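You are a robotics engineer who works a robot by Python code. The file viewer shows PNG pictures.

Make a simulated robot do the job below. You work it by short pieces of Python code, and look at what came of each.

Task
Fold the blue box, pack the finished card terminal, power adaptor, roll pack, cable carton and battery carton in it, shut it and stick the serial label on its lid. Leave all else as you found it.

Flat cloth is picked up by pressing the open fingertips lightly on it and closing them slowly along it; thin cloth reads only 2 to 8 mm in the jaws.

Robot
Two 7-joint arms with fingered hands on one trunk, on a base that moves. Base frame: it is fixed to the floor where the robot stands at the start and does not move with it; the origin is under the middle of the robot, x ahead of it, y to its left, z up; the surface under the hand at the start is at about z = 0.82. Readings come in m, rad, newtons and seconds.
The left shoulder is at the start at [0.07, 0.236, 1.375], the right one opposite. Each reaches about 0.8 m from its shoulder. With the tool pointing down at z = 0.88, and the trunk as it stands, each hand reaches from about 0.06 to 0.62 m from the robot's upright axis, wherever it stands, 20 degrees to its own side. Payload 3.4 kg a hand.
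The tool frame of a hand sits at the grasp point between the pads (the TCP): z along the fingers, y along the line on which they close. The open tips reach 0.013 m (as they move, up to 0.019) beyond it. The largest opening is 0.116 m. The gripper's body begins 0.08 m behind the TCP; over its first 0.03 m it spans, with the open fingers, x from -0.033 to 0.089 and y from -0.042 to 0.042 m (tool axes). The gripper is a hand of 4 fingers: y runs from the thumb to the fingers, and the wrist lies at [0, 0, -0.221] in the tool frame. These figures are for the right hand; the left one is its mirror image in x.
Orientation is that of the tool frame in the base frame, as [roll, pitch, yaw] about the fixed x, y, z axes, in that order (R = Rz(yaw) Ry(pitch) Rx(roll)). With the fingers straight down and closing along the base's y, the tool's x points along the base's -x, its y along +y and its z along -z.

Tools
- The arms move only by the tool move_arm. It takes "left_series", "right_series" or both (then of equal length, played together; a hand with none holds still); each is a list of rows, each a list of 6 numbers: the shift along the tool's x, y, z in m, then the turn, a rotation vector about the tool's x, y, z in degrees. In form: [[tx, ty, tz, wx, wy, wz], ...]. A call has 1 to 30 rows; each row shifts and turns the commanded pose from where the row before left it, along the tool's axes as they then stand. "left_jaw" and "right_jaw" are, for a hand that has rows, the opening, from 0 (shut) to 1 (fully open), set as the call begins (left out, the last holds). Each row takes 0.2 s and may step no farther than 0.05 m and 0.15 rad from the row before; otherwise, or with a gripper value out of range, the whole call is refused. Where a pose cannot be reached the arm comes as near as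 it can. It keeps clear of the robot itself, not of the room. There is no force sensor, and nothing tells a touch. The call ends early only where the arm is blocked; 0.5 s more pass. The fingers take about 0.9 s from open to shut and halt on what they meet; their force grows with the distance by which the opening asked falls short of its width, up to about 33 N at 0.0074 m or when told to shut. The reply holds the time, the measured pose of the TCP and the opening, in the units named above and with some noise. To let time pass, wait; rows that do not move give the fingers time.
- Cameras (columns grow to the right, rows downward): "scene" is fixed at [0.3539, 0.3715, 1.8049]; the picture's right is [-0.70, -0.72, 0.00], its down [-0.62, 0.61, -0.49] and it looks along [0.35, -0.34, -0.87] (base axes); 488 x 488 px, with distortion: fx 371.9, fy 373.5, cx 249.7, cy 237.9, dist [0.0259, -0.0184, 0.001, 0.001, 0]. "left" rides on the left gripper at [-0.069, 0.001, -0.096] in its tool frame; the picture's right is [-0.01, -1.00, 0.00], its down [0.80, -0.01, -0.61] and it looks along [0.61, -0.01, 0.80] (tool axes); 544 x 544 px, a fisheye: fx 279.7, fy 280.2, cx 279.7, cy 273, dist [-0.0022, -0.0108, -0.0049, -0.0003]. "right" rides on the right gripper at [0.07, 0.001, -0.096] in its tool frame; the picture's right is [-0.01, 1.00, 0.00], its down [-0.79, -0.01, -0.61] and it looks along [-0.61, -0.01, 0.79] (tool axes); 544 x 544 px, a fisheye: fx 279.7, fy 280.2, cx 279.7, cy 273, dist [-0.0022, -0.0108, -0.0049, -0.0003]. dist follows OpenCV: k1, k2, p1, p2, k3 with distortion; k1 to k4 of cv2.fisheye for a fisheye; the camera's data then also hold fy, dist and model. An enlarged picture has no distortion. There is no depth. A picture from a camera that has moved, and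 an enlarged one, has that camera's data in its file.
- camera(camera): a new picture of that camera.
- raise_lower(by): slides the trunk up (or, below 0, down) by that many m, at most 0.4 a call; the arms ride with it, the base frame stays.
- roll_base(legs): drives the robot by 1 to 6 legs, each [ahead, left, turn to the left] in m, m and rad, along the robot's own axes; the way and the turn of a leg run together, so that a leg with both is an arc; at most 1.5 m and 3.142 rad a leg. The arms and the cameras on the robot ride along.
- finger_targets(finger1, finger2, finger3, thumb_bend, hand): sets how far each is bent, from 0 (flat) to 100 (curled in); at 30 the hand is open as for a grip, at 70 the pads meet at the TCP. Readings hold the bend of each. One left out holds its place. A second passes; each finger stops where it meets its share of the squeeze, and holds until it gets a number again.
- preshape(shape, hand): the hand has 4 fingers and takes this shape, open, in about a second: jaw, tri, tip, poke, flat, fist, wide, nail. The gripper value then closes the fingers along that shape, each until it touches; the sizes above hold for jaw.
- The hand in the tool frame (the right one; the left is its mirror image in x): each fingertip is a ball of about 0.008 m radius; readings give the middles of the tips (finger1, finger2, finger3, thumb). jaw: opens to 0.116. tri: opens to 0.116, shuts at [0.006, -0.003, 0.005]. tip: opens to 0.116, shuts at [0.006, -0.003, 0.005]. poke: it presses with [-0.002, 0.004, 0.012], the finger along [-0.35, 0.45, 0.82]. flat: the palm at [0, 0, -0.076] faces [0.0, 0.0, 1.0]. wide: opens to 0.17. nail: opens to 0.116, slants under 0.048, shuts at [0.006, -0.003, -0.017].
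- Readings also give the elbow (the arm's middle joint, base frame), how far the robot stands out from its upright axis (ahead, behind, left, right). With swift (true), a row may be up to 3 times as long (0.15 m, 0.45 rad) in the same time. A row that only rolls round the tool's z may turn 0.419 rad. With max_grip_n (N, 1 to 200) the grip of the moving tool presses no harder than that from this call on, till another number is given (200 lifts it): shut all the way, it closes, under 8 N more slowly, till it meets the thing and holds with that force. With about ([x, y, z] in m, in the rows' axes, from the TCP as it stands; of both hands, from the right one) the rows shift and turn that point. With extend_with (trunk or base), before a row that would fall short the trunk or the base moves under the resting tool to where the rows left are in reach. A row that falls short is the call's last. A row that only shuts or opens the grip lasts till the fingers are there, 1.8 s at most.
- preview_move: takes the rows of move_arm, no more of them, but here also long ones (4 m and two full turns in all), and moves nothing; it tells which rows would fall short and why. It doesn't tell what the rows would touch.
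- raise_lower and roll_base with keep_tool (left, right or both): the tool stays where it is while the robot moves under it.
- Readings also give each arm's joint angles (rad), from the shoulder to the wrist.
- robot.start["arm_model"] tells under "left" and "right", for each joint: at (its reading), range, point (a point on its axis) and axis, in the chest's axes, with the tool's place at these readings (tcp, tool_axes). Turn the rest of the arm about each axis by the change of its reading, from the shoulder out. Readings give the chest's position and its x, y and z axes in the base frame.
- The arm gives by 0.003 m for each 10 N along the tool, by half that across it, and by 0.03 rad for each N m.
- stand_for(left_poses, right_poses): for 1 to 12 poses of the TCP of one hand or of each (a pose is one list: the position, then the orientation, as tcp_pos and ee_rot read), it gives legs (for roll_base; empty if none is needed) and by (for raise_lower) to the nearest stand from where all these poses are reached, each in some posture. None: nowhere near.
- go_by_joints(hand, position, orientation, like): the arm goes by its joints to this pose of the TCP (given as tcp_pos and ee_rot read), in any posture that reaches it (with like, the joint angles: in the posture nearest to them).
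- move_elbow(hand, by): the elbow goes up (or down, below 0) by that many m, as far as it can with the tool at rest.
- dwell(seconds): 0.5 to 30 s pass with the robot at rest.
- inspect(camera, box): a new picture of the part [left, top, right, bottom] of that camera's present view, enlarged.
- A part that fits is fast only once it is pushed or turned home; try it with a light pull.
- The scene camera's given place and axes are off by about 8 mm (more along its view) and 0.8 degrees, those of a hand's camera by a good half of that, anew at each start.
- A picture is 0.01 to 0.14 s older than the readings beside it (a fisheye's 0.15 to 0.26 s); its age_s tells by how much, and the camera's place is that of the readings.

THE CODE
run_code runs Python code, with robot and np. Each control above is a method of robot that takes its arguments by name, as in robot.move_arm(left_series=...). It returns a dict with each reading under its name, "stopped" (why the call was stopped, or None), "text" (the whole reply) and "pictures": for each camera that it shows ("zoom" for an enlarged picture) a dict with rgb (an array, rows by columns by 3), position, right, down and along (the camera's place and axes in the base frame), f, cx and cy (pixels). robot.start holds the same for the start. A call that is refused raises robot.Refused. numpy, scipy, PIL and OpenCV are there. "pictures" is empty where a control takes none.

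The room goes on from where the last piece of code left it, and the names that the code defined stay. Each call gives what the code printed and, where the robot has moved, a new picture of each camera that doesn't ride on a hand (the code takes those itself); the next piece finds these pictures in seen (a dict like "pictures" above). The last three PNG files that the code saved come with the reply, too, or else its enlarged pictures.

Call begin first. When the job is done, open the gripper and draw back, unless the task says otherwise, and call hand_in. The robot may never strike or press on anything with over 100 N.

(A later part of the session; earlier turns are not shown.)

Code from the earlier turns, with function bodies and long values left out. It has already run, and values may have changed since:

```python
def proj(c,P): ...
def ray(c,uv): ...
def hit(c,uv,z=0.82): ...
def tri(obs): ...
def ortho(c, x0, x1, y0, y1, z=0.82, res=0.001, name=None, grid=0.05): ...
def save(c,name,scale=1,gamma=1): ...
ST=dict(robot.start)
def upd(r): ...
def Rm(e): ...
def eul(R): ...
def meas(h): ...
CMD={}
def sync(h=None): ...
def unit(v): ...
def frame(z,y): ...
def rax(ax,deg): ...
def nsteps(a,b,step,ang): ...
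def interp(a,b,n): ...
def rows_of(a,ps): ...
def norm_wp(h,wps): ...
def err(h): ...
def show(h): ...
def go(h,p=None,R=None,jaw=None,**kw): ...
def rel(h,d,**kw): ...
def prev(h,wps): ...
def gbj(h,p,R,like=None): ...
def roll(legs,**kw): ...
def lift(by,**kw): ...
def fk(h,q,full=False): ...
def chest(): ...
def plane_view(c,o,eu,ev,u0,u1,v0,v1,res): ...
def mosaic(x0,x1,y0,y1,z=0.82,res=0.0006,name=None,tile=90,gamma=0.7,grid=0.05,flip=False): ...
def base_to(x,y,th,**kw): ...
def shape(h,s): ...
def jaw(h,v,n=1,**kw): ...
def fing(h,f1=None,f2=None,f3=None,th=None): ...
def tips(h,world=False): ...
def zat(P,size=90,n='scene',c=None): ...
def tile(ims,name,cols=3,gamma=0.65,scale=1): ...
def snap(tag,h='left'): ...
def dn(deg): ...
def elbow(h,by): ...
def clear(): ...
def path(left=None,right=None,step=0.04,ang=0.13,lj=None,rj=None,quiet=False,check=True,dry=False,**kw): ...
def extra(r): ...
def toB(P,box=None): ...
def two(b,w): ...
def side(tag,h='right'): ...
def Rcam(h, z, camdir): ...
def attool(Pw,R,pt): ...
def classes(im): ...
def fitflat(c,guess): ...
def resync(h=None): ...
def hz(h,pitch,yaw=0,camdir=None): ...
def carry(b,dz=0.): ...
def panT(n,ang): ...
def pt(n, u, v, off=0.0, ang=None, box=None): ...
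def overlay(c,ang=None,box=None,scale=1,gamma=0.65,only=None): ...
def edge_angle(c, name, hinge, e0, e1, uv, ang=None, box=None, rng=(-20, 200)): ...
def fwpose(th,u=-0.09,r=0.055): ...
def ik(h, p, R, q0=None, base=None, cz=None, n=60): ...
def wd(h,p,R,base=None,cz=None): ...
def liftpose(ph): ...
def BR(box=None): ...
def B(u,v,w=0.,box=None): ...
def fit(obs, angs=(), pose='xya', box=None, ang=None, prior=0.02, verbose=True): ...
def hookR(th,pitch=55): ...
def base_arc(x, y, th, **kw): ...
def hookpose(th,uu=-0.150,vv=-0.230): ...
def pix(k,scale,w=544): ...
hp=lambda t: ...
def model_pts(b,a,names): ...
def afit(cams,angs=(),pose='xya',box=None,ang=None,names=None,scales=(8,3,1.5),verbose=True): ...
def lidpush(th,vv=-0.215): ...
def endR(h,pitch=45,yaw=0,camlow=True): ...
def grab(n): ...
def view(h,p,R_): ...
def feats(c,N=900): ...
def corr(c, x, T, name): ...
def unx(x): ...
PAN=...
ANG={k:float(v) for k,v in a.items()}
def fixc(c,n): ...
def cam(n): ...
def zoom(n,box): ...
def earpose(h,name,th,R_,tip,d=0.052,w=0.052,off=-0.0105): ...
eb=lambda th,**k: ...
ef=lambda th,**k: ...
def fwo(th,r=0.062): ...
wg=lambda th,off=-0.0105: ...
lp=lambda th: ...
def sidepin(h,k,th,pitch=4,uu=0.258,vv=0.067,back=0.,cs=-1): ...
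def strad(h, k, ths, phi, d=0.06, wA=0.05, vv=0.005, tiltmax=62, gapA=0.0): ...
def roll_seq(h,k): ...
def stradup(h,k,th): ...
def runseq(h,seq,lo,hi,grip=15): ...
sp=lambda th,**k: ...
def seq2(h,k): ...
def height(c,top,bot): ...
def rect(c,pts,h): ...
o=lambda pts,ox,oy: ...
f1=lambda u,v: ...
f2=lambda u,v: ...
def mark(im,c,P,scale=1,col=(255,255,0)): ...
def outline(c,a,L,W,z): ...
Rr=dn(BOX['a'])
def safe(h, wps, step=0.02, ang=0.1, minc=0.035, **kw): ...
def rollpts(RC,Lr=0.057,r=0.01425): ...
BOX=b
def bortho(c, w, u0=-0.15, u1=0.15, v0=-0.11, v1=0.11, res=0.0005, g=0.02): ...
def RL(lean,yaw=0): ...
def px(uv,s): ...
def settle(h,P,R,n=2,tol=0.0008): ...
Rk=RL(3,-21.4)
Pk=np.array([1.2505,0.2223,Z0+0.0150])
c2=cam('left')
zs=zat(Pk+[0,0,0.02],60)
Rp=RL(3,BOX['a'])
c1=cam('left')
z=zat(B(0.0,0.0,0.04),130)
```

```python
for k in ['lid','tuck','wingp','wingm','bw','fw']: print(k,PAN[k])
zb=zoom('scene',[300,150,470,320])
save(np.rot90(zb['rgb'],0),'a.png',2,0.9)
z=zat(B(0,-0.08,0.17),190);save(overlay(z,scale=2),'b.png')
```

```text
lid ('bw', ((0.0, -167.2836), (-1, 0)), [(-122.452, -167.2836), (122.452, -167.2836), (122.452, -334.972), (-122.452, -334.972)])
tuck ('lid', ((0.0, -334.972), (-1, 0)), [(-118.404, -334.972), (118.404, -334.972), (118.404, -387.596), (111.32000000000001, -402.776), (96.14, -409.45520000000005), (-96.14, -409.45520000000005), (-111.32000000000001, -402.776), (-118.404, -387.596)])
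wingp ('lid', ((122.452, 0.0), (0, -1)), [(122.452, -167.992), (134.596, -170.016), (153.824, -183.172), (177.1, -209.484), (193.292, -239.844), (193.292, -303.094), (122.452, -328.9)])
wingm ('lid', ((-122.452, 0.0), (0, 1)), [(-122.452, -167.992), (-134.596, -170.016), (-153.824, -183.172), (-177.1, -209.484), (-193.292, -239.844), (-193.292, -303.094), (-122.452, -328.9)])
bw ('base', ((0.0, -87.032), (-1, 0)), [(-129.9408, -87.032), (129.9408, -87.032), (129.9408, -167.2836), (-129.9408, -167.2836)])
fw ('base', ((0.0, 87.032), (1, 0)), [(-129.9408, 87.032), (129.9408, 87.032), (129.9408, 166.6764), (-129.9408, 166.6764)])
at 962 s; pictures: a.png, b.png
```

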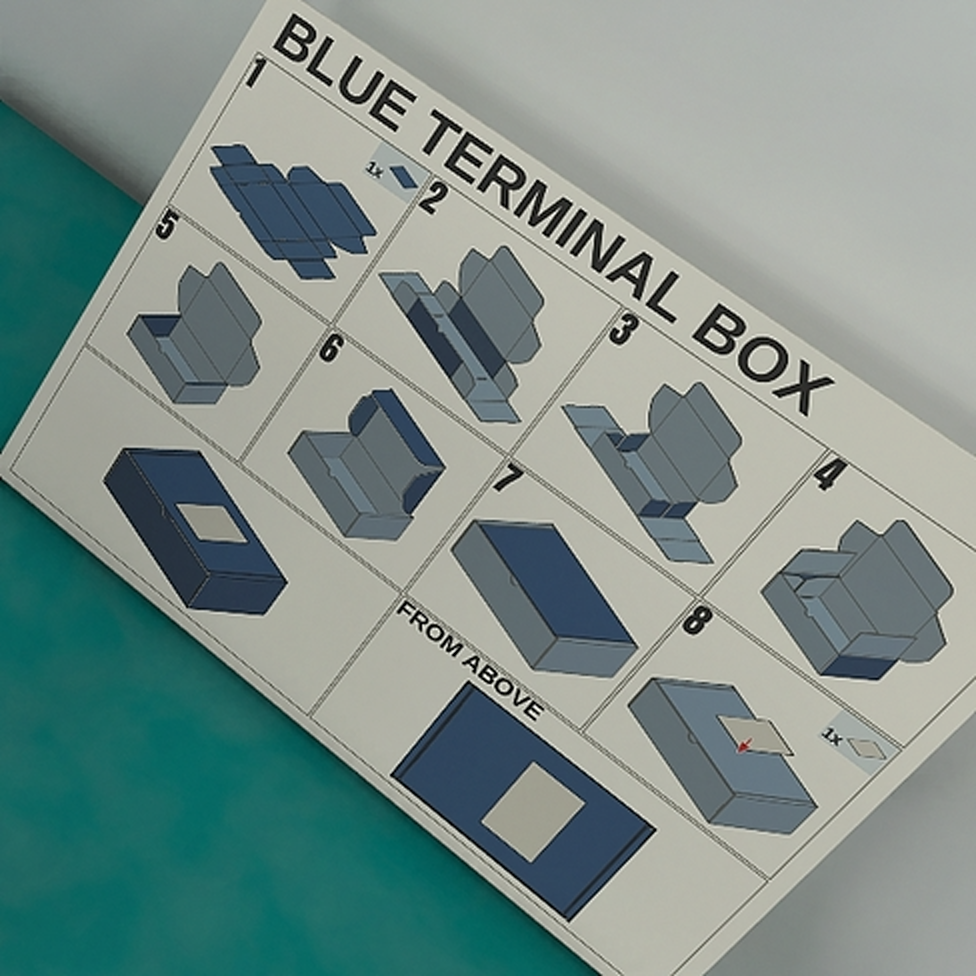

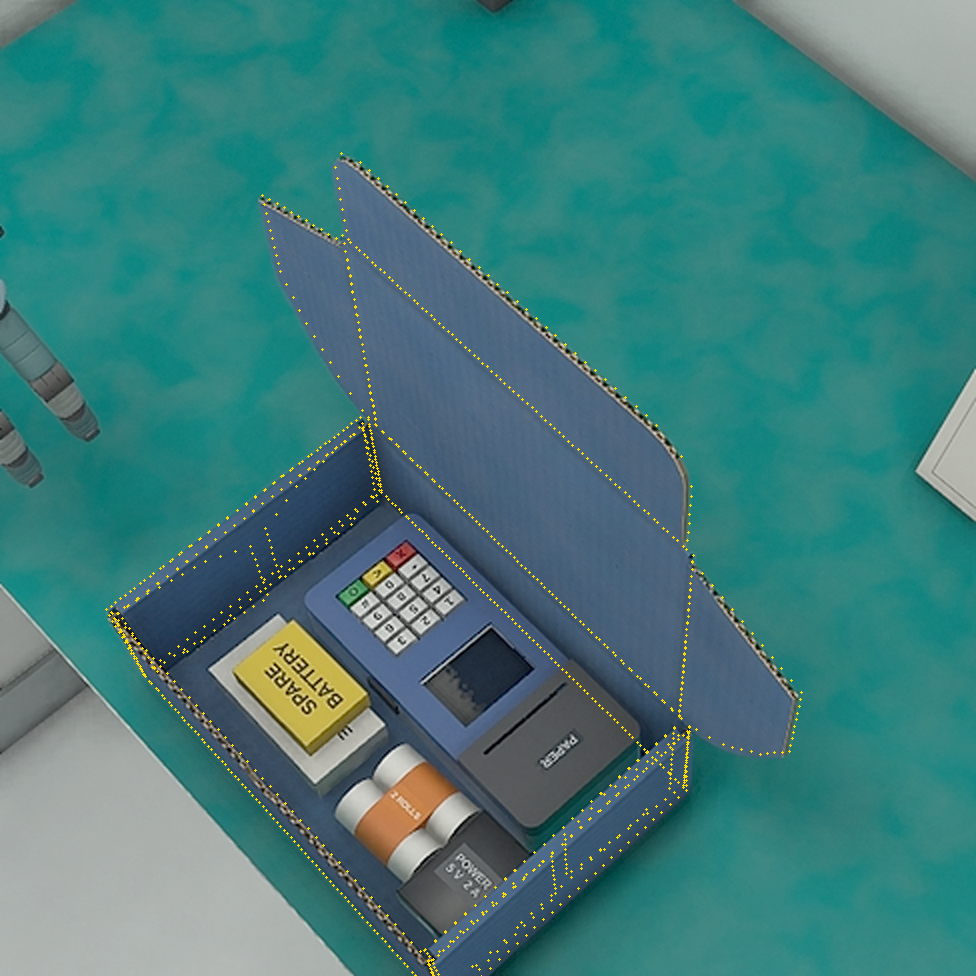

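```python
base_to(0.70,0.62,-np.pi/2)
lift(1.33-ST['chest position'][2])
resync()
zf=zat(B(0,-0.04,0.15),190)
BOX,a_=afit([zf],['bw','lid','tuck','wingp','wingm'],'xya');ANG.update(a_)
VT=-0.334972;VL=-0.1672836;UW=0.122452
def tuckpose(th,phi,g,u=-0.04,r=0.056,lid=None,h='right',gapoff=0.0):
    an=dict(ANG,tuck=th); 
    if lid is not None: an['lid']=lid
    R=BR()@hz(h,90-phi);s=-1
    P=pt('tuck',u,VT-r,-0.010-gapoff,an)
    return attool(P,R,[0,s*(g/2+0.008),0.005]),R
for th,ph in [(0,30),(45,38),(90,45),(130,50)]:
    p_,R_=tuckpose(th,ph,0.046);print(th,np.round(toB(p_),3),wd('right',p_,R_),np.round(R_[:,1],2))
for q0 in ([1.0,1.0,-1.0,1.8,1.0,-1.3,-2.0],[0.8,0.5,-0.8,1.8,0.5,-1.5,-2.0]):
    print(ik('right',*tuckpose(0,30,0.046),q0))
Rb=BR()@hz('left',8,-22,camdir=[0,0,-1]);print(np.round(Rb,2))
Rb2=BR()@hz('left',8,-22,camdir=[1,0,0])
Pb=pt('lid',0.05,VL-0.10,0.014)
for R_ in (Rb,Rb2): print(ik('left',Pb,R_),wd('left',Pb,R_))
```

```text
base [0.6999, 0.6181, -1.571] stopped None out [0.393, 0.263, 0.573, 0.547]
chest [0.6991, 0.6156, 1.3297] None [-0.837, 0.103]
{'c': [0.7501, 0.1846], 'a': -0.4619} {'bw': 87.7, 'lid': -0.6, 'tuck': 1.6, 'wingp': 1.3, 'wingm': 2.2} weight {'x': 44.0, 'y': 397.0, 'a': 1401.0, 'bw': 4100.0, 'lid': 2143.0, 'tuck': 170.0, 'wingp': 29.0, 'wingm': 26.0} inl 0.58
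0 [-0.04  -0.081  0.291] 0.418 [ 0.01  0.87 -0.5 ]
45 [-0.04  -0.04   0.279] 0.37 [ 0.01  0.79 -0.62]
90 [-0.04  -0.018  0.24 ] 0.354 [ 0.01  0.71 -0.71]
130 [-0.04  -0.025  0.2  ] 0.372 [ 0.01  0.64 -0.77]
(array([ 1.2037,  0.2476, -1.2792,  1.7322,  0.7241, -1.6948, -1.8375]), np.float64(4.4594235141106524e-05), array([0.4229, 0.2938, 1.2404]))
(array([ 0.9705,  0.1478, -1.0422,  1.7322,  0.4713, -1.8231, -2.0285]), np.float64(4.364413939436749e-05), array([0.4476, 0.316 , 1.1873]))
[[-0.05 -0.92 -0.38]
 [-0.13  0.38 -0.92]
 [ 0.99  0.   -0.14]]
(array([-0.0928,  0.5296, -0.5978,  1.8727, -0.9862, -0.2756, -0.1787]), np.float64(0.00017524913309632057), array([1.0599, 0.5493, 1.0846])) 0.389
(array([ 0.4451,  0.8404, -1.288 ,  1.8718, -1.0642, -0.6892, -1.2221]), np.float64(4.824940609190419e-06), array([1.121 , 0.4557, 1.1504])) 0.389
at 965 s; pictures: scene, 1400_zoom.png
```

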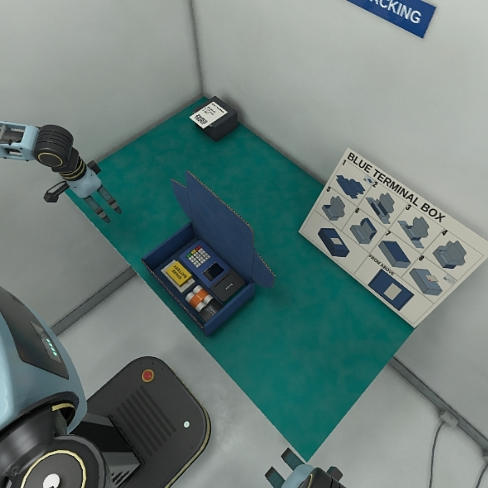

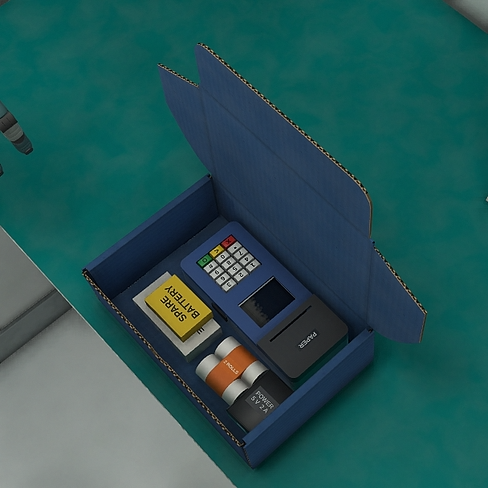

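```python
BOX=dict(c=np.array([0.7490,0.1828]),a=-0.45);ANG.update(bw=88,lid=-0.5,tuck=0,wingp=0,wingm=0)
Rb=BR()@hz('left',8,-15,camdir=[1,0,0])
Pb=attool(pt('lid',0.03,VL-0.10,0.009),Rb,[0.019,0,0.005]);print(toB(Pb),np.round(Rb,2))
jaw('left',0.0,1,max_grip_n=10)
P0=B(0.16,0.06,0.21)
path(left=[(P0,BR()@hz('left',40,-25,camdir=[1,0.6,0]))],dry=True)
path(left=[(P0,BR()@hz('left',40,-25,camdir=[1,0.6,0])),(Pb-0.05*Rb[:,2],Rb)],step=0.03)
pr,Rr=tuckpose(0,30,0.046,gapoff=0.012)
pu=pr+np.array([0,0.01,0.07])
print(toB(pu))
path(right=[(np.array([0.45,0.30,1.16]),rax([0,0,1],30)@dn(0)),(pu+[0,0.05,0],Rr)],dry=True)
```

```text
[ 0.0496 -0.0843  0.1802] [[-0.96  0.04 -0.26]
 [ 0.27  0.13 -0.95]
 [ 0.   -0.99 -0.14]]
14 ['left hand would fall short: row 6, 7, 8, 9, 10, 12 (row 6: joint 4 at its end (1 is at the shoulder); short by 0.005 m and 0.07 rad; the last pose is in reach with the trunk moved by 0.05 m; with extend_with the robot looks for a place from which the rows are in reach)']
Traceback (most recent call last):
  File "code141", line 7, in <module>
    path(left=[(P0,BR()@hz('left',40,-25,camdir=[1,0.6,0])),(Pb-0.05*Rb[:,2],Rb)],step=0.03)
    ~~~~^^^^^^^^^^^^^^^^^^^^^^^^^^^^^^^^^^^^^^^^^^^^^^^^^^^^^^^^^^^^^^^^^^^^^^^^^^^^^^^^^^^^
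  File "code19", line 22, in path
    raise RuntimeError('PREVIEW(%d rows) %s'%(len(idx),msg))
RuntimeError: PREVIEW(19 rows) ['left hand would fall short: row 6, 7, 8, 9, 10, 12 (row 6: joint 4 at its end (1 is at the shoulder); short by 0.005 m and 0.07 rad; another posture of the arm reaches the last pose; with extend_with the robot looks for a place from which the rows are in reach)']
at 969 s; pictures: scene
```

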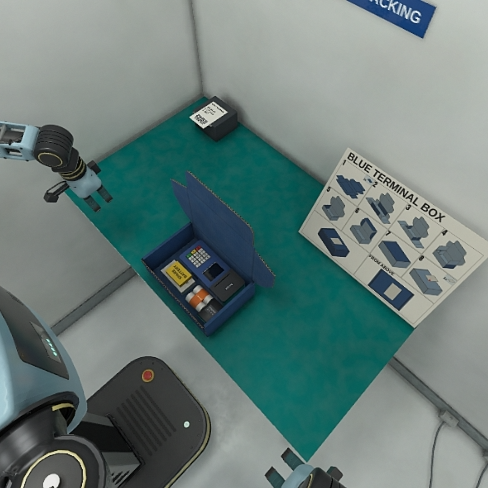

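```python
Rb=BR()@hz('left',8,-3,camdir=[1,0,0])
Pb=attool(pt('lid',0.06,VL-0.10,0.010),Rb,[0,0,0.005]);print(toB(Pb))
W=[(B(0.20,0.03,0.17),BR()@hz('left',65,-10,camdir=[1,1,0])),(B(0.12,-0.02,0.17),BR()@hz('left',35,-8,camdir=[1,0,0])),(Pb-0.025*Rb[:,2],Rb)]
path(left=W,step=0.03)
pr,Rr=tuckpose(0,30,0.046,gapoff=0.012)
pu=pr+np.array([0,0.01,0.07])
print(toB(pu));show('right')
path(right=[(np.array([0.42,0.25,1.16]),rax([0,0,1],30)@rax([1,0,0],-15)@dn(0)),(pu+[-0.03,0.05,0],Rr)],dry=True)
```

```text
[ 0.0603 -0.0783  0.1803]
left p [0.8112 0.129  1.0059] z [-0.06 -0.99 -0.14] y [ 0.01  0.14 -0.99] err mm [1.1 0.2 1.1] deg [-0.  -0.1  0.2] gap 0.0001 q [ 0.18  0.66 -1.11  1.96 -1.04 -1.04 -1.49]
[-0.0401 -0.0812  0.3606]
right p [0.2454 0.3514 1.0807] z [ 0.01  0.   -1.  ] y [ 1.   -0.    0.01] err mm [ 0.1 -1.2 -0.8] deg [-0.  -0.1 -0. ] gap 0.0852 q [ 1.31  2.08 -1.48  2.28  1.58 -1.38 -1.36]
in reach
at 975 s; pictures: scene
```

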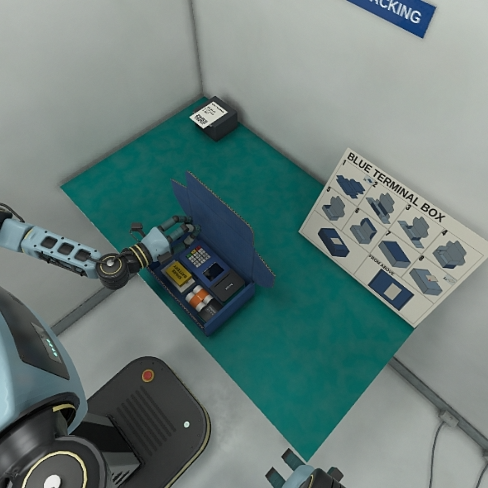

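```python
path(right=[(np.array([0.42,0.25,1.16]),rax([0,0,1],30)@rax([1,0,0],-15)@dn(0)),(pu+[-0.03,0.05,0],Rr),(pu,Rr)],rj=0.4,step=0.04)
go('left',Pb,Rb,step=0.008)
cr=cam('right');cl=cam('left');zf=zat(B(0,-0.04,0.2),220)
tile([overlay(zf),overlay(cr),overlay(cl)],'a.png',3,1)
print(toB(tips('right',True)),toB(tips('left',True)))
```

```text
right p [0.7113 0.1014 1.1826] z [-0.   -0.5  -0.87] y [ 0.    0.87 -0.5 ] err mm [ 3.  -0.5  1. ] deg [0.1 0.1 0.1] gap 0.0464 q [ 1.63  0.3  -1.5   1.75  1.12 -1.59 -1.7 ]
left p [0.8078 0.1046 1.0037] z [-0.06 -0.99 -0.14] y [ 0.01  0.14 -0.99] err mm [-0.8  0.5  2.4] deg [-0.   0.1  0.2] gap 0.0001 q [ 0.23  0.62 -1.1   1.88 -1.02 -1.   -1.49]
[[-0.0567 -0.0572  0.3421]
 [-0.0183 -0.0582  0.3418]
 [-0.0192 -0.1116  0.3726]
 [-0.0564 -0.1112  0.3735]] [[ 0.0787 -0.0822  0.1753]
 [ 0.0398 -0.0802  0.1773]
 [ 0.0398 -0.0824  0.1879]
 [ 0.0789 -0.0838  0.1857]]
at 981 s; pictures: scene, a.png
```

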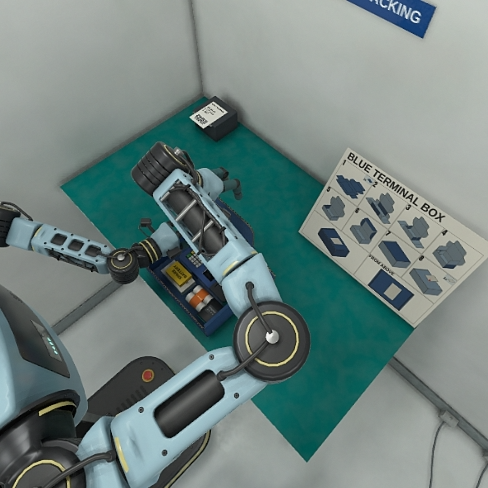

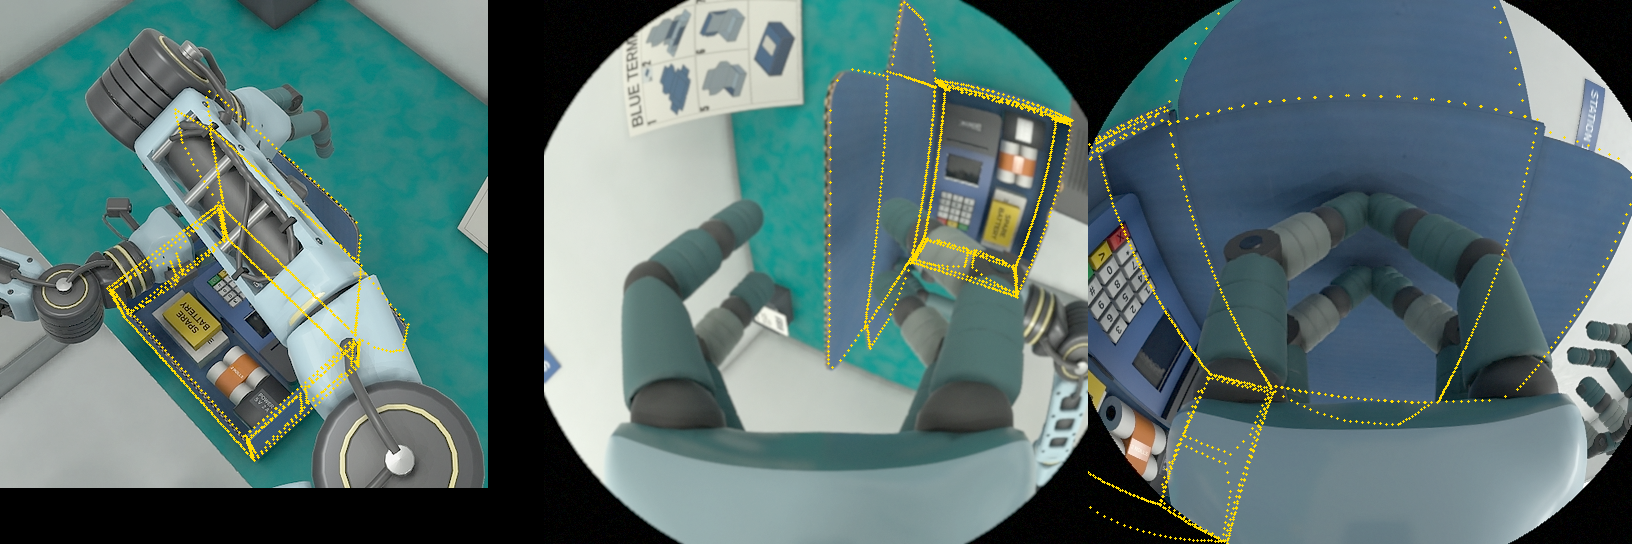

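```python
def phi_t(th): return float(np.interp(th,[0,130],[30,50]))
go('right',pr,Rr,step=0.015,quiet=True)
path(right=[tuckpose(th,phi_t(th),0.046) for th in (0,8,16,24,32,40,48)],step=0.012)
show('left')
cr=cam('right');cl=cam('left');zf=zat(B(0,-0.04,0.2),220)
b_,a_=afit([cr,zf],['lid','tuck'],'xya',ang=dict(ANG,tuck=45))
tile([overlay(zf,a_,b_),overlay(cr,a_,b_),overlay(cl,a_,b_)],'a.png',3,1)
```

```text
right p [0.7079 0.1465 1.1003] z [-0.   -0.61 -0.79] y [ 0.01  0.79 -0.61] err mm [-0.8 -0.8  1.7] deg [-0.3 -0.2  0. ] gap 0.0468 q [ 1.49  0.32 -1.68  1.99  0.8  -1.57 -1.42]
left p [0.8076 0.1084 1.0033] z [-0.06 -0.99 -0.14] y [ 0.01  0.14 -0.99] err mm [-1.   4.3  2. ] deg [-0.1  0.  -0. ] gap 0.0001 q [ 0.22  0.62 -1.1   1.88 -1.02 -1.   -1.49]
{'c': [0.7488, 0.1779], 'a': -3.1297} {'lid': 8.9, 'tuck': 13.5} weight {'x': 66.0, 'y': 492.0, 'a': 1613.0, 'lid': 5578.0, 'tuck': 550.0} inl 0.66
at 985 s; pictures: scene, a.png
```

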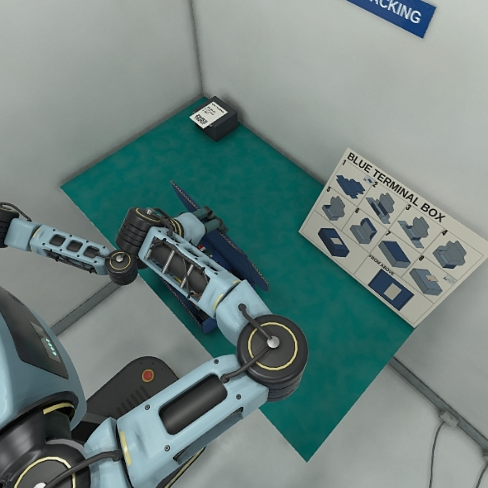

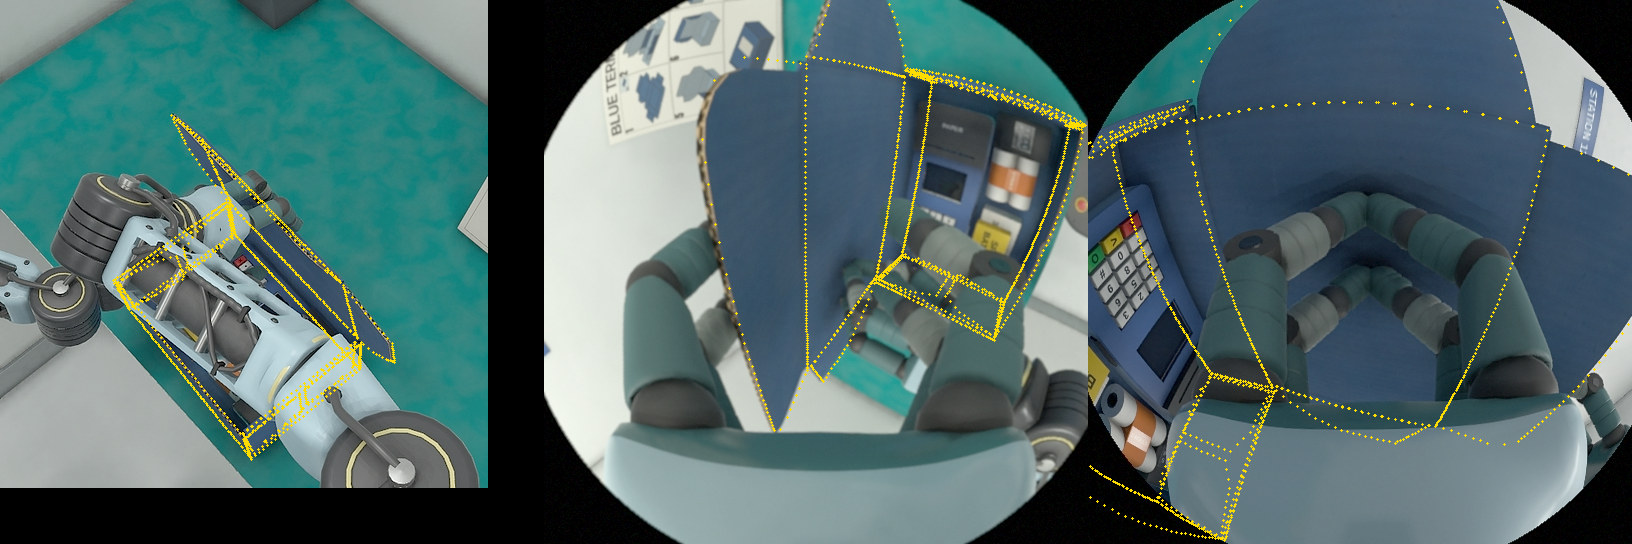

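```python
path(right=[tuckpose(th,phi_t(th),0.046) for th in (40,32,24,16,8,0)]+[(pr,Rr)],step=0.015)
path(left=[(Pb-0.03*Rb[:,2],Rb),(B(0.17,-0.01,0.18),BR()@hz('left',20,-25,camdir=[1,0,0.5])),(B(0.24,0.0,0.19),BR()@hz('left',15,-55,camdir=[0.3,-0.3,1]))],step=0.03)
cr=cam('right');cl=cam('left');zf=zat(B(0,-0.04,0.2),220)
b_,a_=afit([cr,cl],['lid','tuck'],'xya',box=b_,ang=dict(ANG,tuck=3,lid=1))
tile([overlay(zf,a_,b_),overlay(cr,a_,b_),overlay(cl,a_,b_)],'a.png',3,1)
```

```text
right p [0.7086 0.0901 1.1118] z [-0.   -0.5  -0.86] y [ 0.01  0.86 -0.5 ] err mm [ 0.3 -1.8  0.2] deg [-0.2  0.1  0. ] gap 0.0453 q [ 1.51  0.3  -1.59  1.72  0.99 -1.48 -1.68]
left p [0.9891 0.1811 1.0088] z [-0.79 -0.55 -0.26] y [ 0.61 -0.75 -0.27] err mm [ 0.1  0.2 -2.2] deg [-0.1  0.1  0.1] gap 0.0001 q [ 0.36  1.47 -1.16  1.71 -2.87 -0.74 -0.6 ]
{'c': [0.7479, 0.1771], 'a': -3.7759} {'lid': 0.2, 'tuck': 2.6} weight {'x': 99.0, 'y': 355.0, 'a': 1244.0, 'lid': 3557.0, 'tuck': 277.0} inl 0.47
at 991 s; pictures: scene, a.png
```

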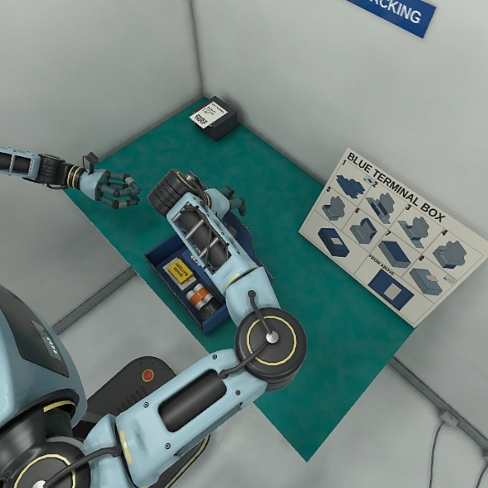

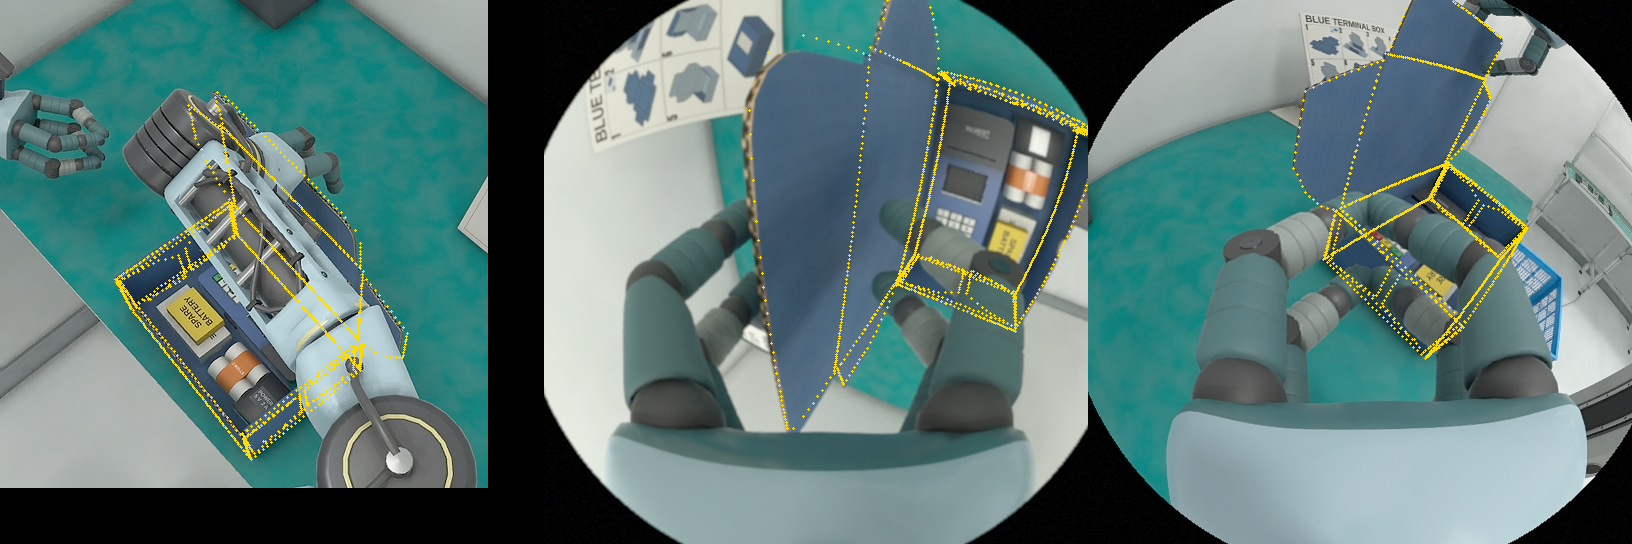

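```python
BOX=b_;ANG.update(lid=0.0,tuck=2.0)
def clt(th,phi,u=-0.025,r=0.038,lid=0.0,h='right',dy=0.0):
    an=dict(ANG,tuck=th,lid=lid);R=BR()@hz(h,90-phi)
    return attool(pt('tuck',u,VT-r,-0.001,an),R,[0,dy,0.005]),R
def phic(th): return float(np.interp(th,[2,66,100,140],[33,97,100,106]))
TH=list(range(2,141,6))
p_,R_=clt(2,22)
path(right=[(p_-0.02*R_[:,2],R_),(p_,R_)],step=0.01)
print(toB(tips('right',True)))
path(right=[clt(th,phic(th)) for th in TH],dry=True)
jaw('right',0.0,1,max_grip_n=30);jaw('right',0.0,2)
show('right');print(tips('right'))
cr=cam('right');cl=cam('left')
b_,a_=afit([cr,cl],['lid','tuck'],'xya')
tile([overlay(cr,a_,b_),overlay(cl,a_,b_)],'a.png',2,1,1.3)
```

```text
right p [0.7171 0.0852 1.1109] z [-0.02 -0.37 -0.93] y [ 0.06  0.93 -0.37] err mm [0.4 0.1 0.5] deg [0.  0.1 0.2] gap 0.0454 q [ 1.5   0.22 -1.53  1.54  1.13 -1.52 -1.76]
[[-0.044  -0.0666  0.2739]
 [-0.0056 -0.0675  0.2735]
 [-0.0051 -0.1244  0.2969]
 [-0.0436 -0.124   0.2974]]
in reach
right p [0.7176 0.0836 1.1097] z [-0.02 -0.37 -0.93] y [ 0.06  0.93 -0.37] err mm [ 0.9 -1.5 -0.7] deg [ 0.4 -0.   0.3] gap 0.0 q [ 1.5   0.22 -1.53  1.53  1.13 -1.52 -1.76]
[[ 0.0194  0.0061  0.0034]
 [-0.0188  0.0058  0.0035]
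 [-0.0185 -0.0059  0.0043]
 [ 0.0188 -0.0064  0.0041]]
{'c': [0.7477, 0.1779], 'a': -3.9277} {'lid': -2.2, 'tuck': 8.5} weight {'x': 99.0, 'y': 409.0, 'a': 1175.0, 'lid': 4515.0, 'tuck': 416.0} inl 0.48
at 996 s; pictures: scene, a.png
```

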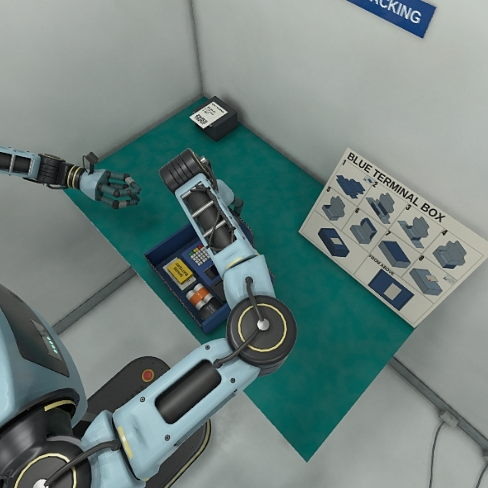

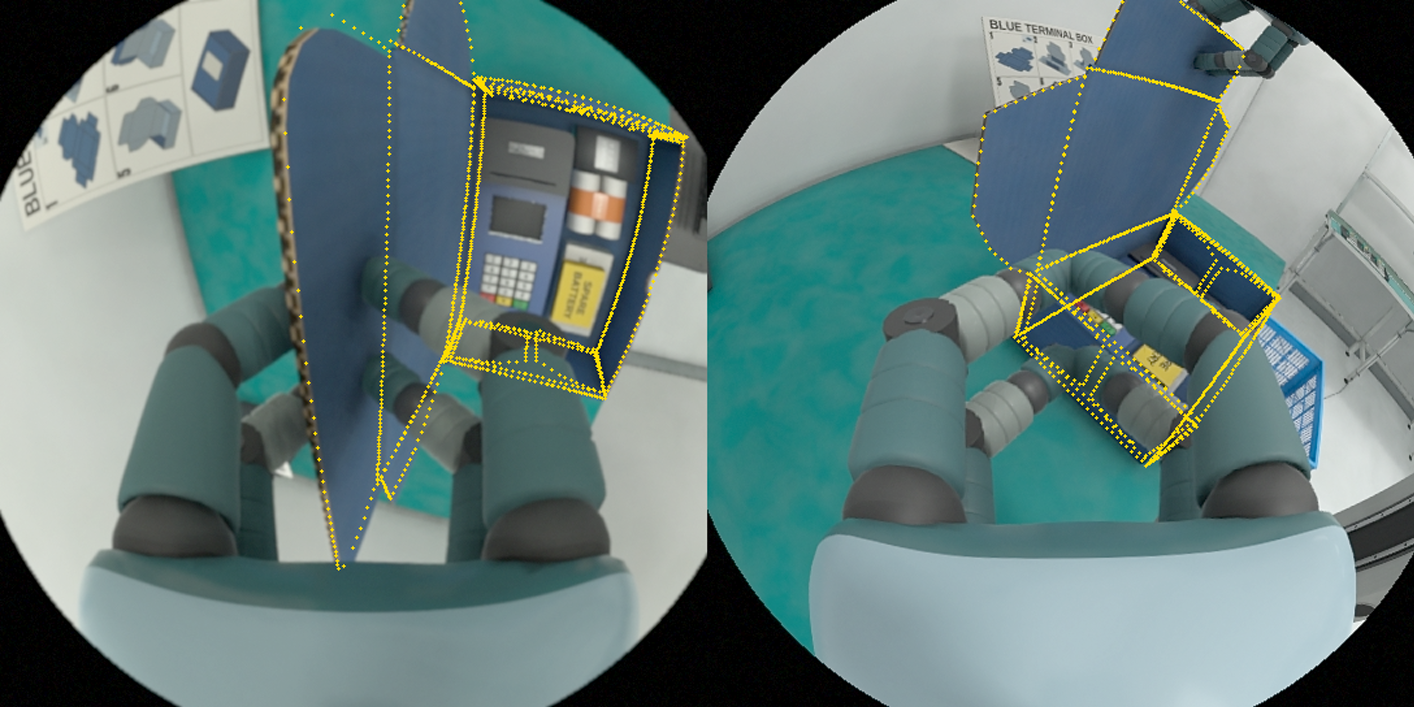

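```python
def phic(th): return float(np.interp(th,[8,14,70,100,140],[26,38,95,102,112]))
def look(angs,guess,scene=False,pose='xya',name='a.png',box=None,upd_=False,cams=('right','left')):
    global BOX
    cs=[cam(n) for n in cams]
    zf=zat(B(0,-0.02,0.15),210)
    b,a=afit(cs+([zf] if scene else []),angs,pose,ang=dict(ANG,**guess),box=box)
    tile([overlay(c,a,b) for c in [zf]+cs],name,len(cs)+1,1,1.15)
    if upd_: BOX=b;ANG.update(a)
    return b,a
path(right=[clt(th,phic(th)) for th in (8,14,20,28,35)],step=0.01,ang=0.08)
b_,a_=look(['lid','tuck'],dict(tuck=35))
```

```text
right p [0.7187 0.1069 1.1025] z [-0.05 -0.85 -0.52] y [ 0.03  0.52 -0.85] err mm [ 0.4 -1.3  0.3] deg [0.9 0.2 0.2] gap 0.0 q [ 1.52  0.2  -1.88  1.92  0.44 -1.63 -1.21]
{'c': [0.7475, 0.1673], 'a': -3.5133} {'lid': 4.1, 'tuck': 27.2} weight {'x': 96.0, 'y': 182.0, 'a': 991.0, 'lid': 2214.0, 'tuck': 310.0} inl 0.49
at 999 s; pictures: scene, a.png
```

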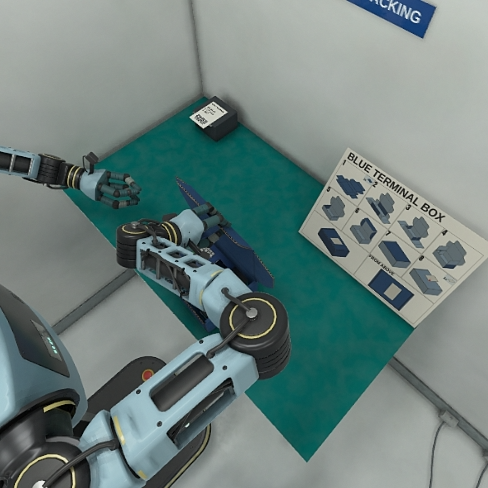

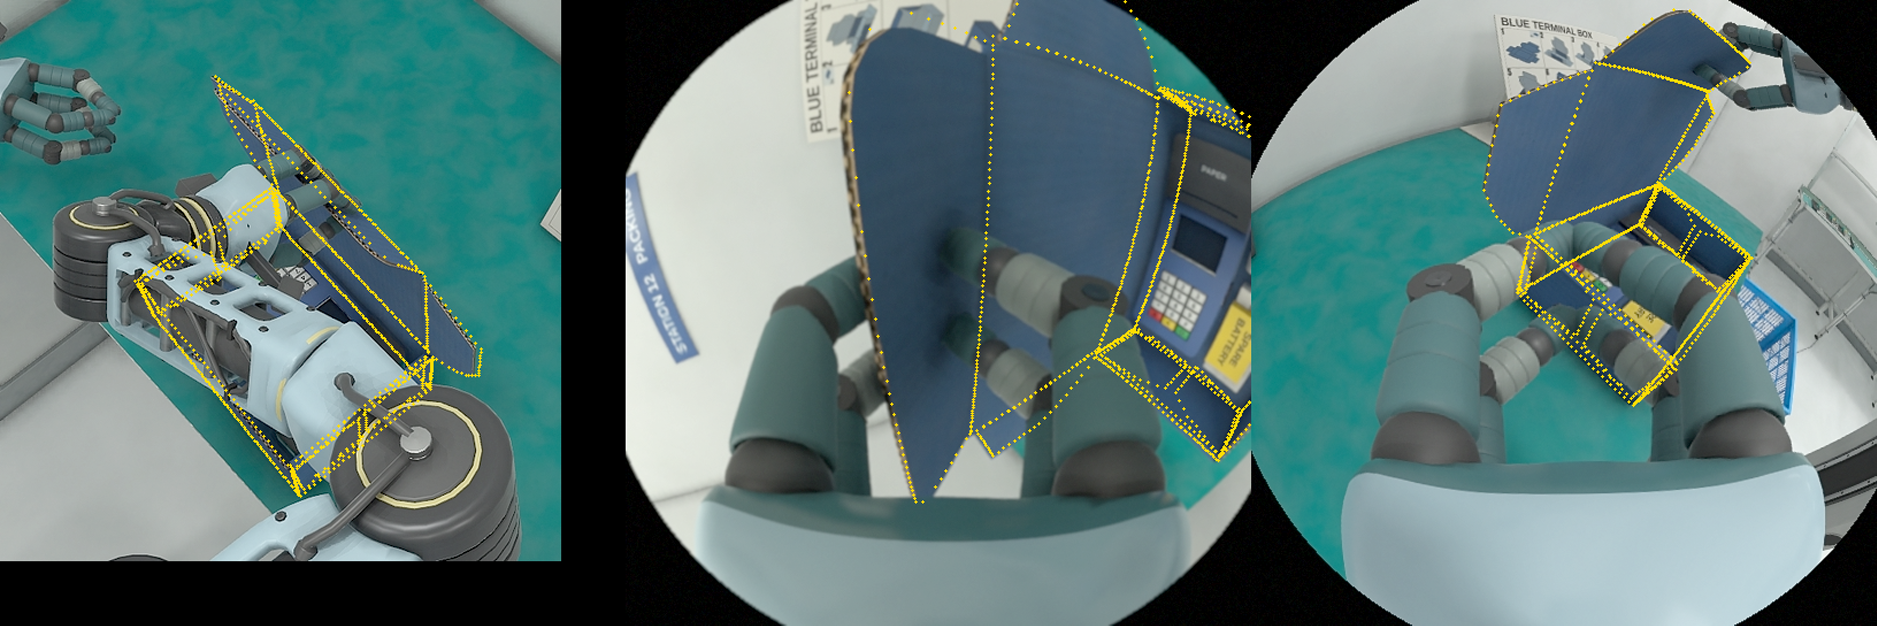

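```python
BOX=b_;ANG.update(a_)
def inpanel(n,P,ang=None,box=None):
    R,t=panT(n,ANG if ang is None else ang);return R.T@(toB(P,box)-t)
p_,R_=meas('right');q_=inpanel('tuck',p_+R_@[0,0,0.005]);print('grip in tuck',q_[0],VT-q_[1],q_[2])
ug,rg=q_[0],VT-q_[1]
print(toB(clt(27.2,58.4,ug,rg,4.1)[0]),toB(CMD['right'][0]))
W=[clt(th,th+31,ug,rg,lid=float(np.interp(th,[27,45],[4.1,6]))) for th in (33,40,47,54,61,68,75)]
path(right=W,step=0.01,ang=0.08)
b_,a_=look(['lid','tuck'],dict(tuck=72,lid=6))
```

```text
grip in tuck -0.025018919145453362 0.03655966656088794 -0.0014284624704309686
[-0.025  -0.0615  0.2813] [-0.0255 -0.0608  0.2812]
right p [0.7208 0.1295 1.0729] z [-0.06 -0.96  0.27] y [-0.02 -0.27 -0.96] err mm [ 0.6 -2.  -0.2] deg [ 0.4 -0.  -0.2] gap 0.0 q [ 1.16 -0.04 -2.26  1.51 -0.49 -2.01 -0.98]
{'c': [0.7486, 0.1702], 'a': -3.2244} {'lid': 4.8, 'tuck': 75.4} weight {'x': 93.0, 'y': 240.0, 'a': 912.0, 'lid': 711.0, 'tuck': 487.0} inl 0.55
at 1002 s; pictures: scene, a.png
```

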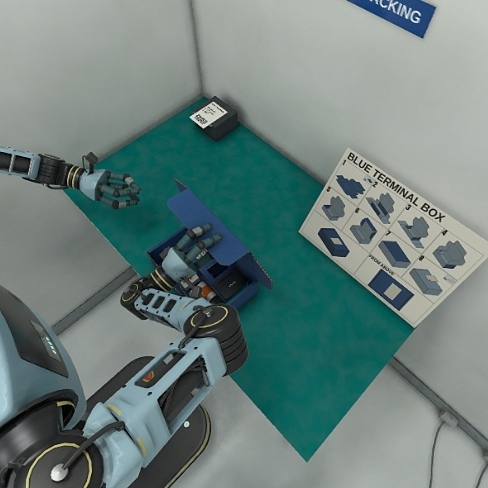

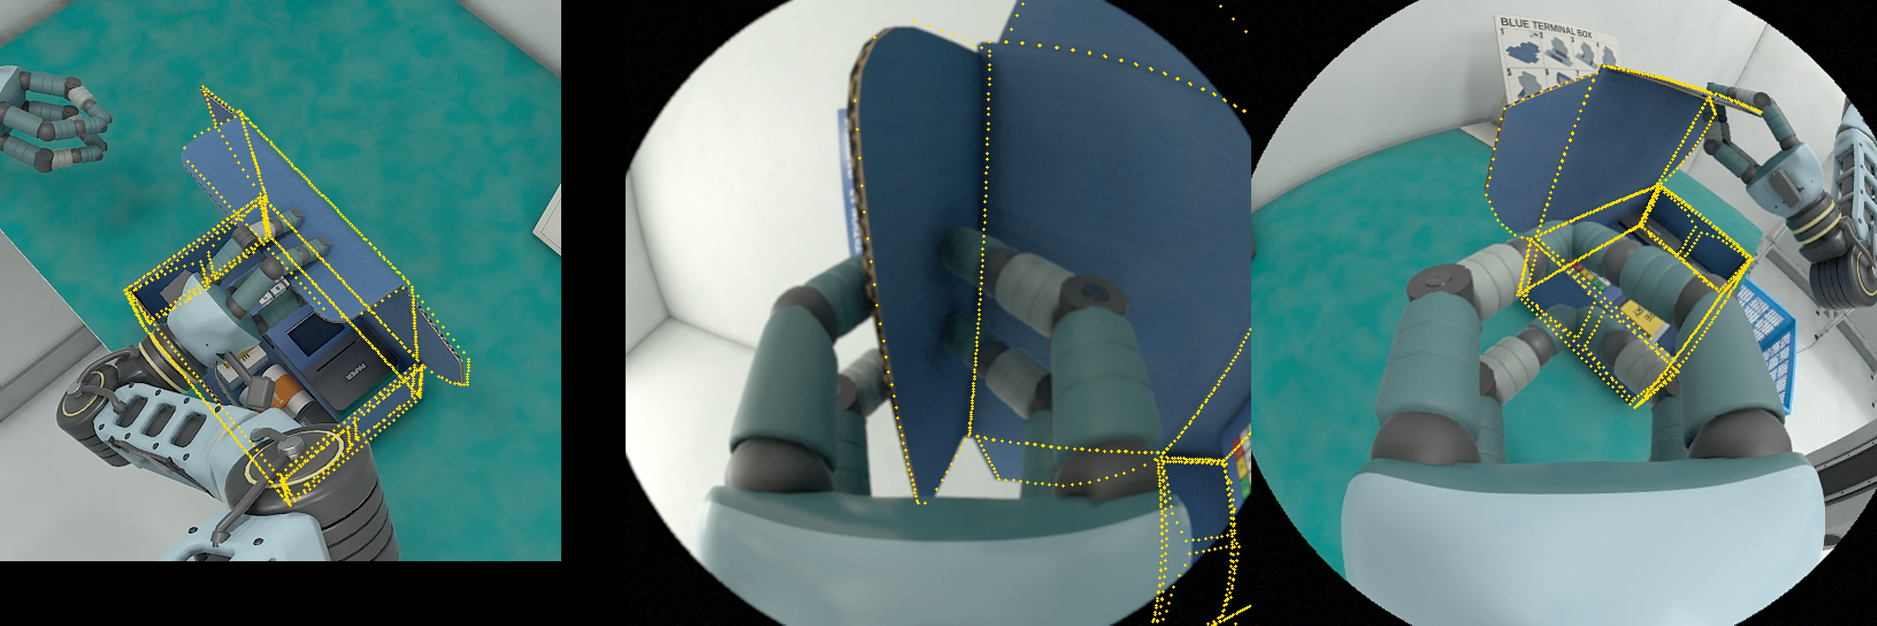

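```python
BOX=b_;ANG.update(a_)
p_,R_=meas('right');q_=inpanel('tuck',p_+R_@[0,0,0.005]);print('grip in tuck',q_[0],VT-q_[1],q_[2])
ug,rg=q_[0],VT-q_[1]
print(toB(clt(75.4,106,ug,rg,4.8)[0]),toB(CMD['right'][0]))
W=[clt(th,float(np.interp(th,[75,90,125],[105,100,100])),ug,rg,lid=float(np.interp(th,[75,125],[4.5,-3]))) for th in (81,88,95,102,109,116,123)]
path(right=W,step=0.008,ang=0.08)
b_,a_=look(['lid','tuck'],dict(tuck=120,lid=-3))
```

```text
grip in tuck -0.025554221500838983 0.0352497134396757 -0.000345011389031931
[-0.0256 -0.0423  0.2525] [-0.0262 -0.0403  0.2521]
right p [0.7176 0.1044 1.0543] z [-0.06 -0.98  0.18] y [-0.01 -0.18 -0.98] err mm [-1.7  0.3  4.6] deg [-0.6  0.1 -0.4] gap 0.0 q [ 1.03  0.06 -2.06  1.45 -0.63 -1.81 -1.08]
{'c': [0.747, 0.165], 'a': -3.8463} {'lid': -0.1, 'tuck': 117.7} weight {'x': 64.0, 'y': 75.0, 'a': 615.0, 'lid': 797.0, 'tuck': 544.0} inl 0.49
at 1004 s; pictures: scene, a.png
```

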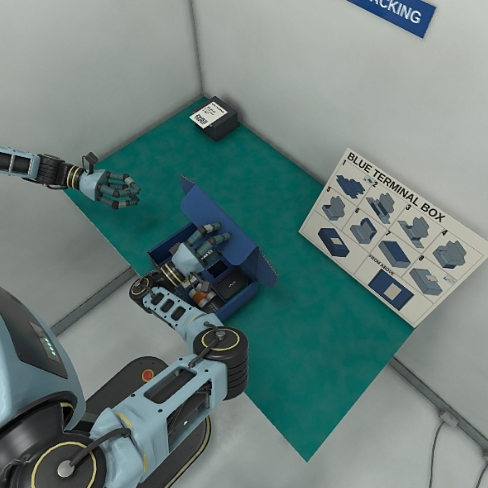

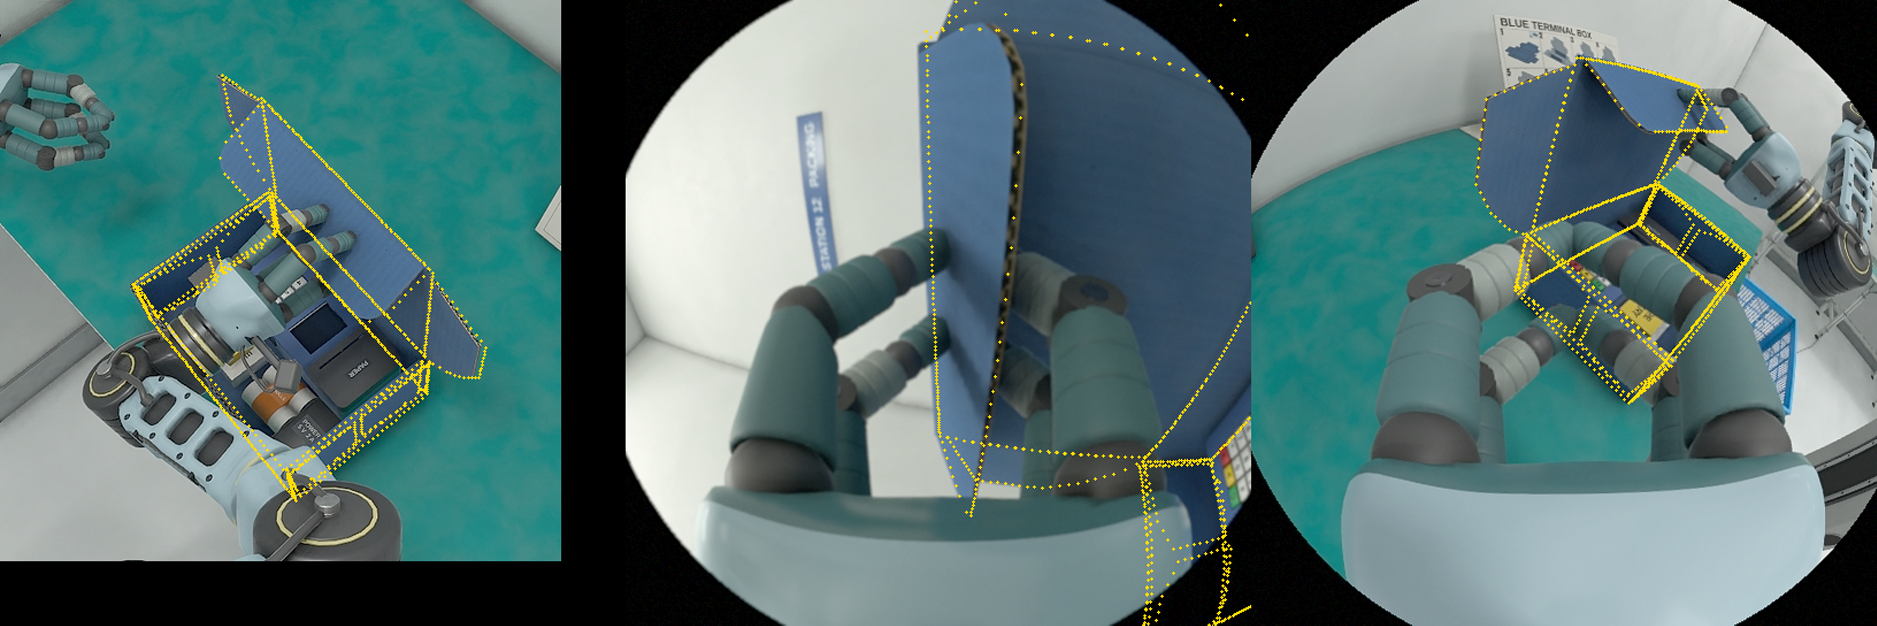

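```python
BOX=b_;ANG.update(a_)
p_,R_=meas('right');q_=inpanel('tuck',p_+R_@[0,0,0.005]);print('grip in tuck',q_[0],VT-q_[1],q_[2])
ug,rg=q_[0],VT-q_[1]
dC=CMD['right'][0]-clt(117.7,100,ug,rg,-0.1)[0];print(dC)
def cl2(th,ph,lid): 
    p,R=clt(th,ph,ug,rg,lid);return p+dC*[0,0,0.7],R
path(right=[cl2(122,104,-0.5),cl2(127,108,-1),cl2(133,111,-1.5)],step=0.008,ang=0.08)
b1,a1=look(['lid','tuck'],dict(tuck=132,lid=-1),name='b.png')
path(right=[clt(th,ph,ug,rg,0) for th,ph in((125,106),(115,102),(105,97),(98,92))],step=0.008,ang=0.08)
jaw('right',0.3,3)
b_,a_=look(['lid','tuck'],dict(tuck=97,lid=0))
```

```text
grip in tuck -0.02529156102033792 0.031289788074844505 -0.002069440798743322
[ 0.0017  0.0001 -0.0036]
right p [0.7174 0.095  1.05  ] z [-0.06 -0.93  0.36] y [-0.02 -0.36 -0.93] err mm [ 0.4 -0.6  6.7] deg [-0.3 -0.   0.1] gap 0.0 q [ 0.92  0.   -2.06  1.18 -0.83 -1.8  -1.  ]
{'c': [0.7475, 0.1651], 'a': -3.8711} {'lid': 0.7, 'tuck': 130.9} weight {'x': 45.0, 'y': 81.0, 'a': 422.0, 'lid': 586.0, 'tuck': 350.0} inl 0.46
right p [0.718  0.1078 1.0644] z [-0.07 -1.    0.03] y [-0.   -0.03 -1.  ] err mm [0.2 0.5 0.1] deg [ 0.1 -0.1  0. ] gap 0.0 q [ 0.98  0.16 -1.9   1.63 -0.62 -1.75 -1.25]
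{'c': [0.7485, 0.1678], 'a': -3.5342} {'lid': -2.0, 'tuck': 91.9} weight {'x': 58.0, 'y': 99.0, 'a': 714.0, 'lid': 486.0, 'tuck': 899.0} inl 0.52
at 1009 s; pictures: scene, b.png, a.png
```

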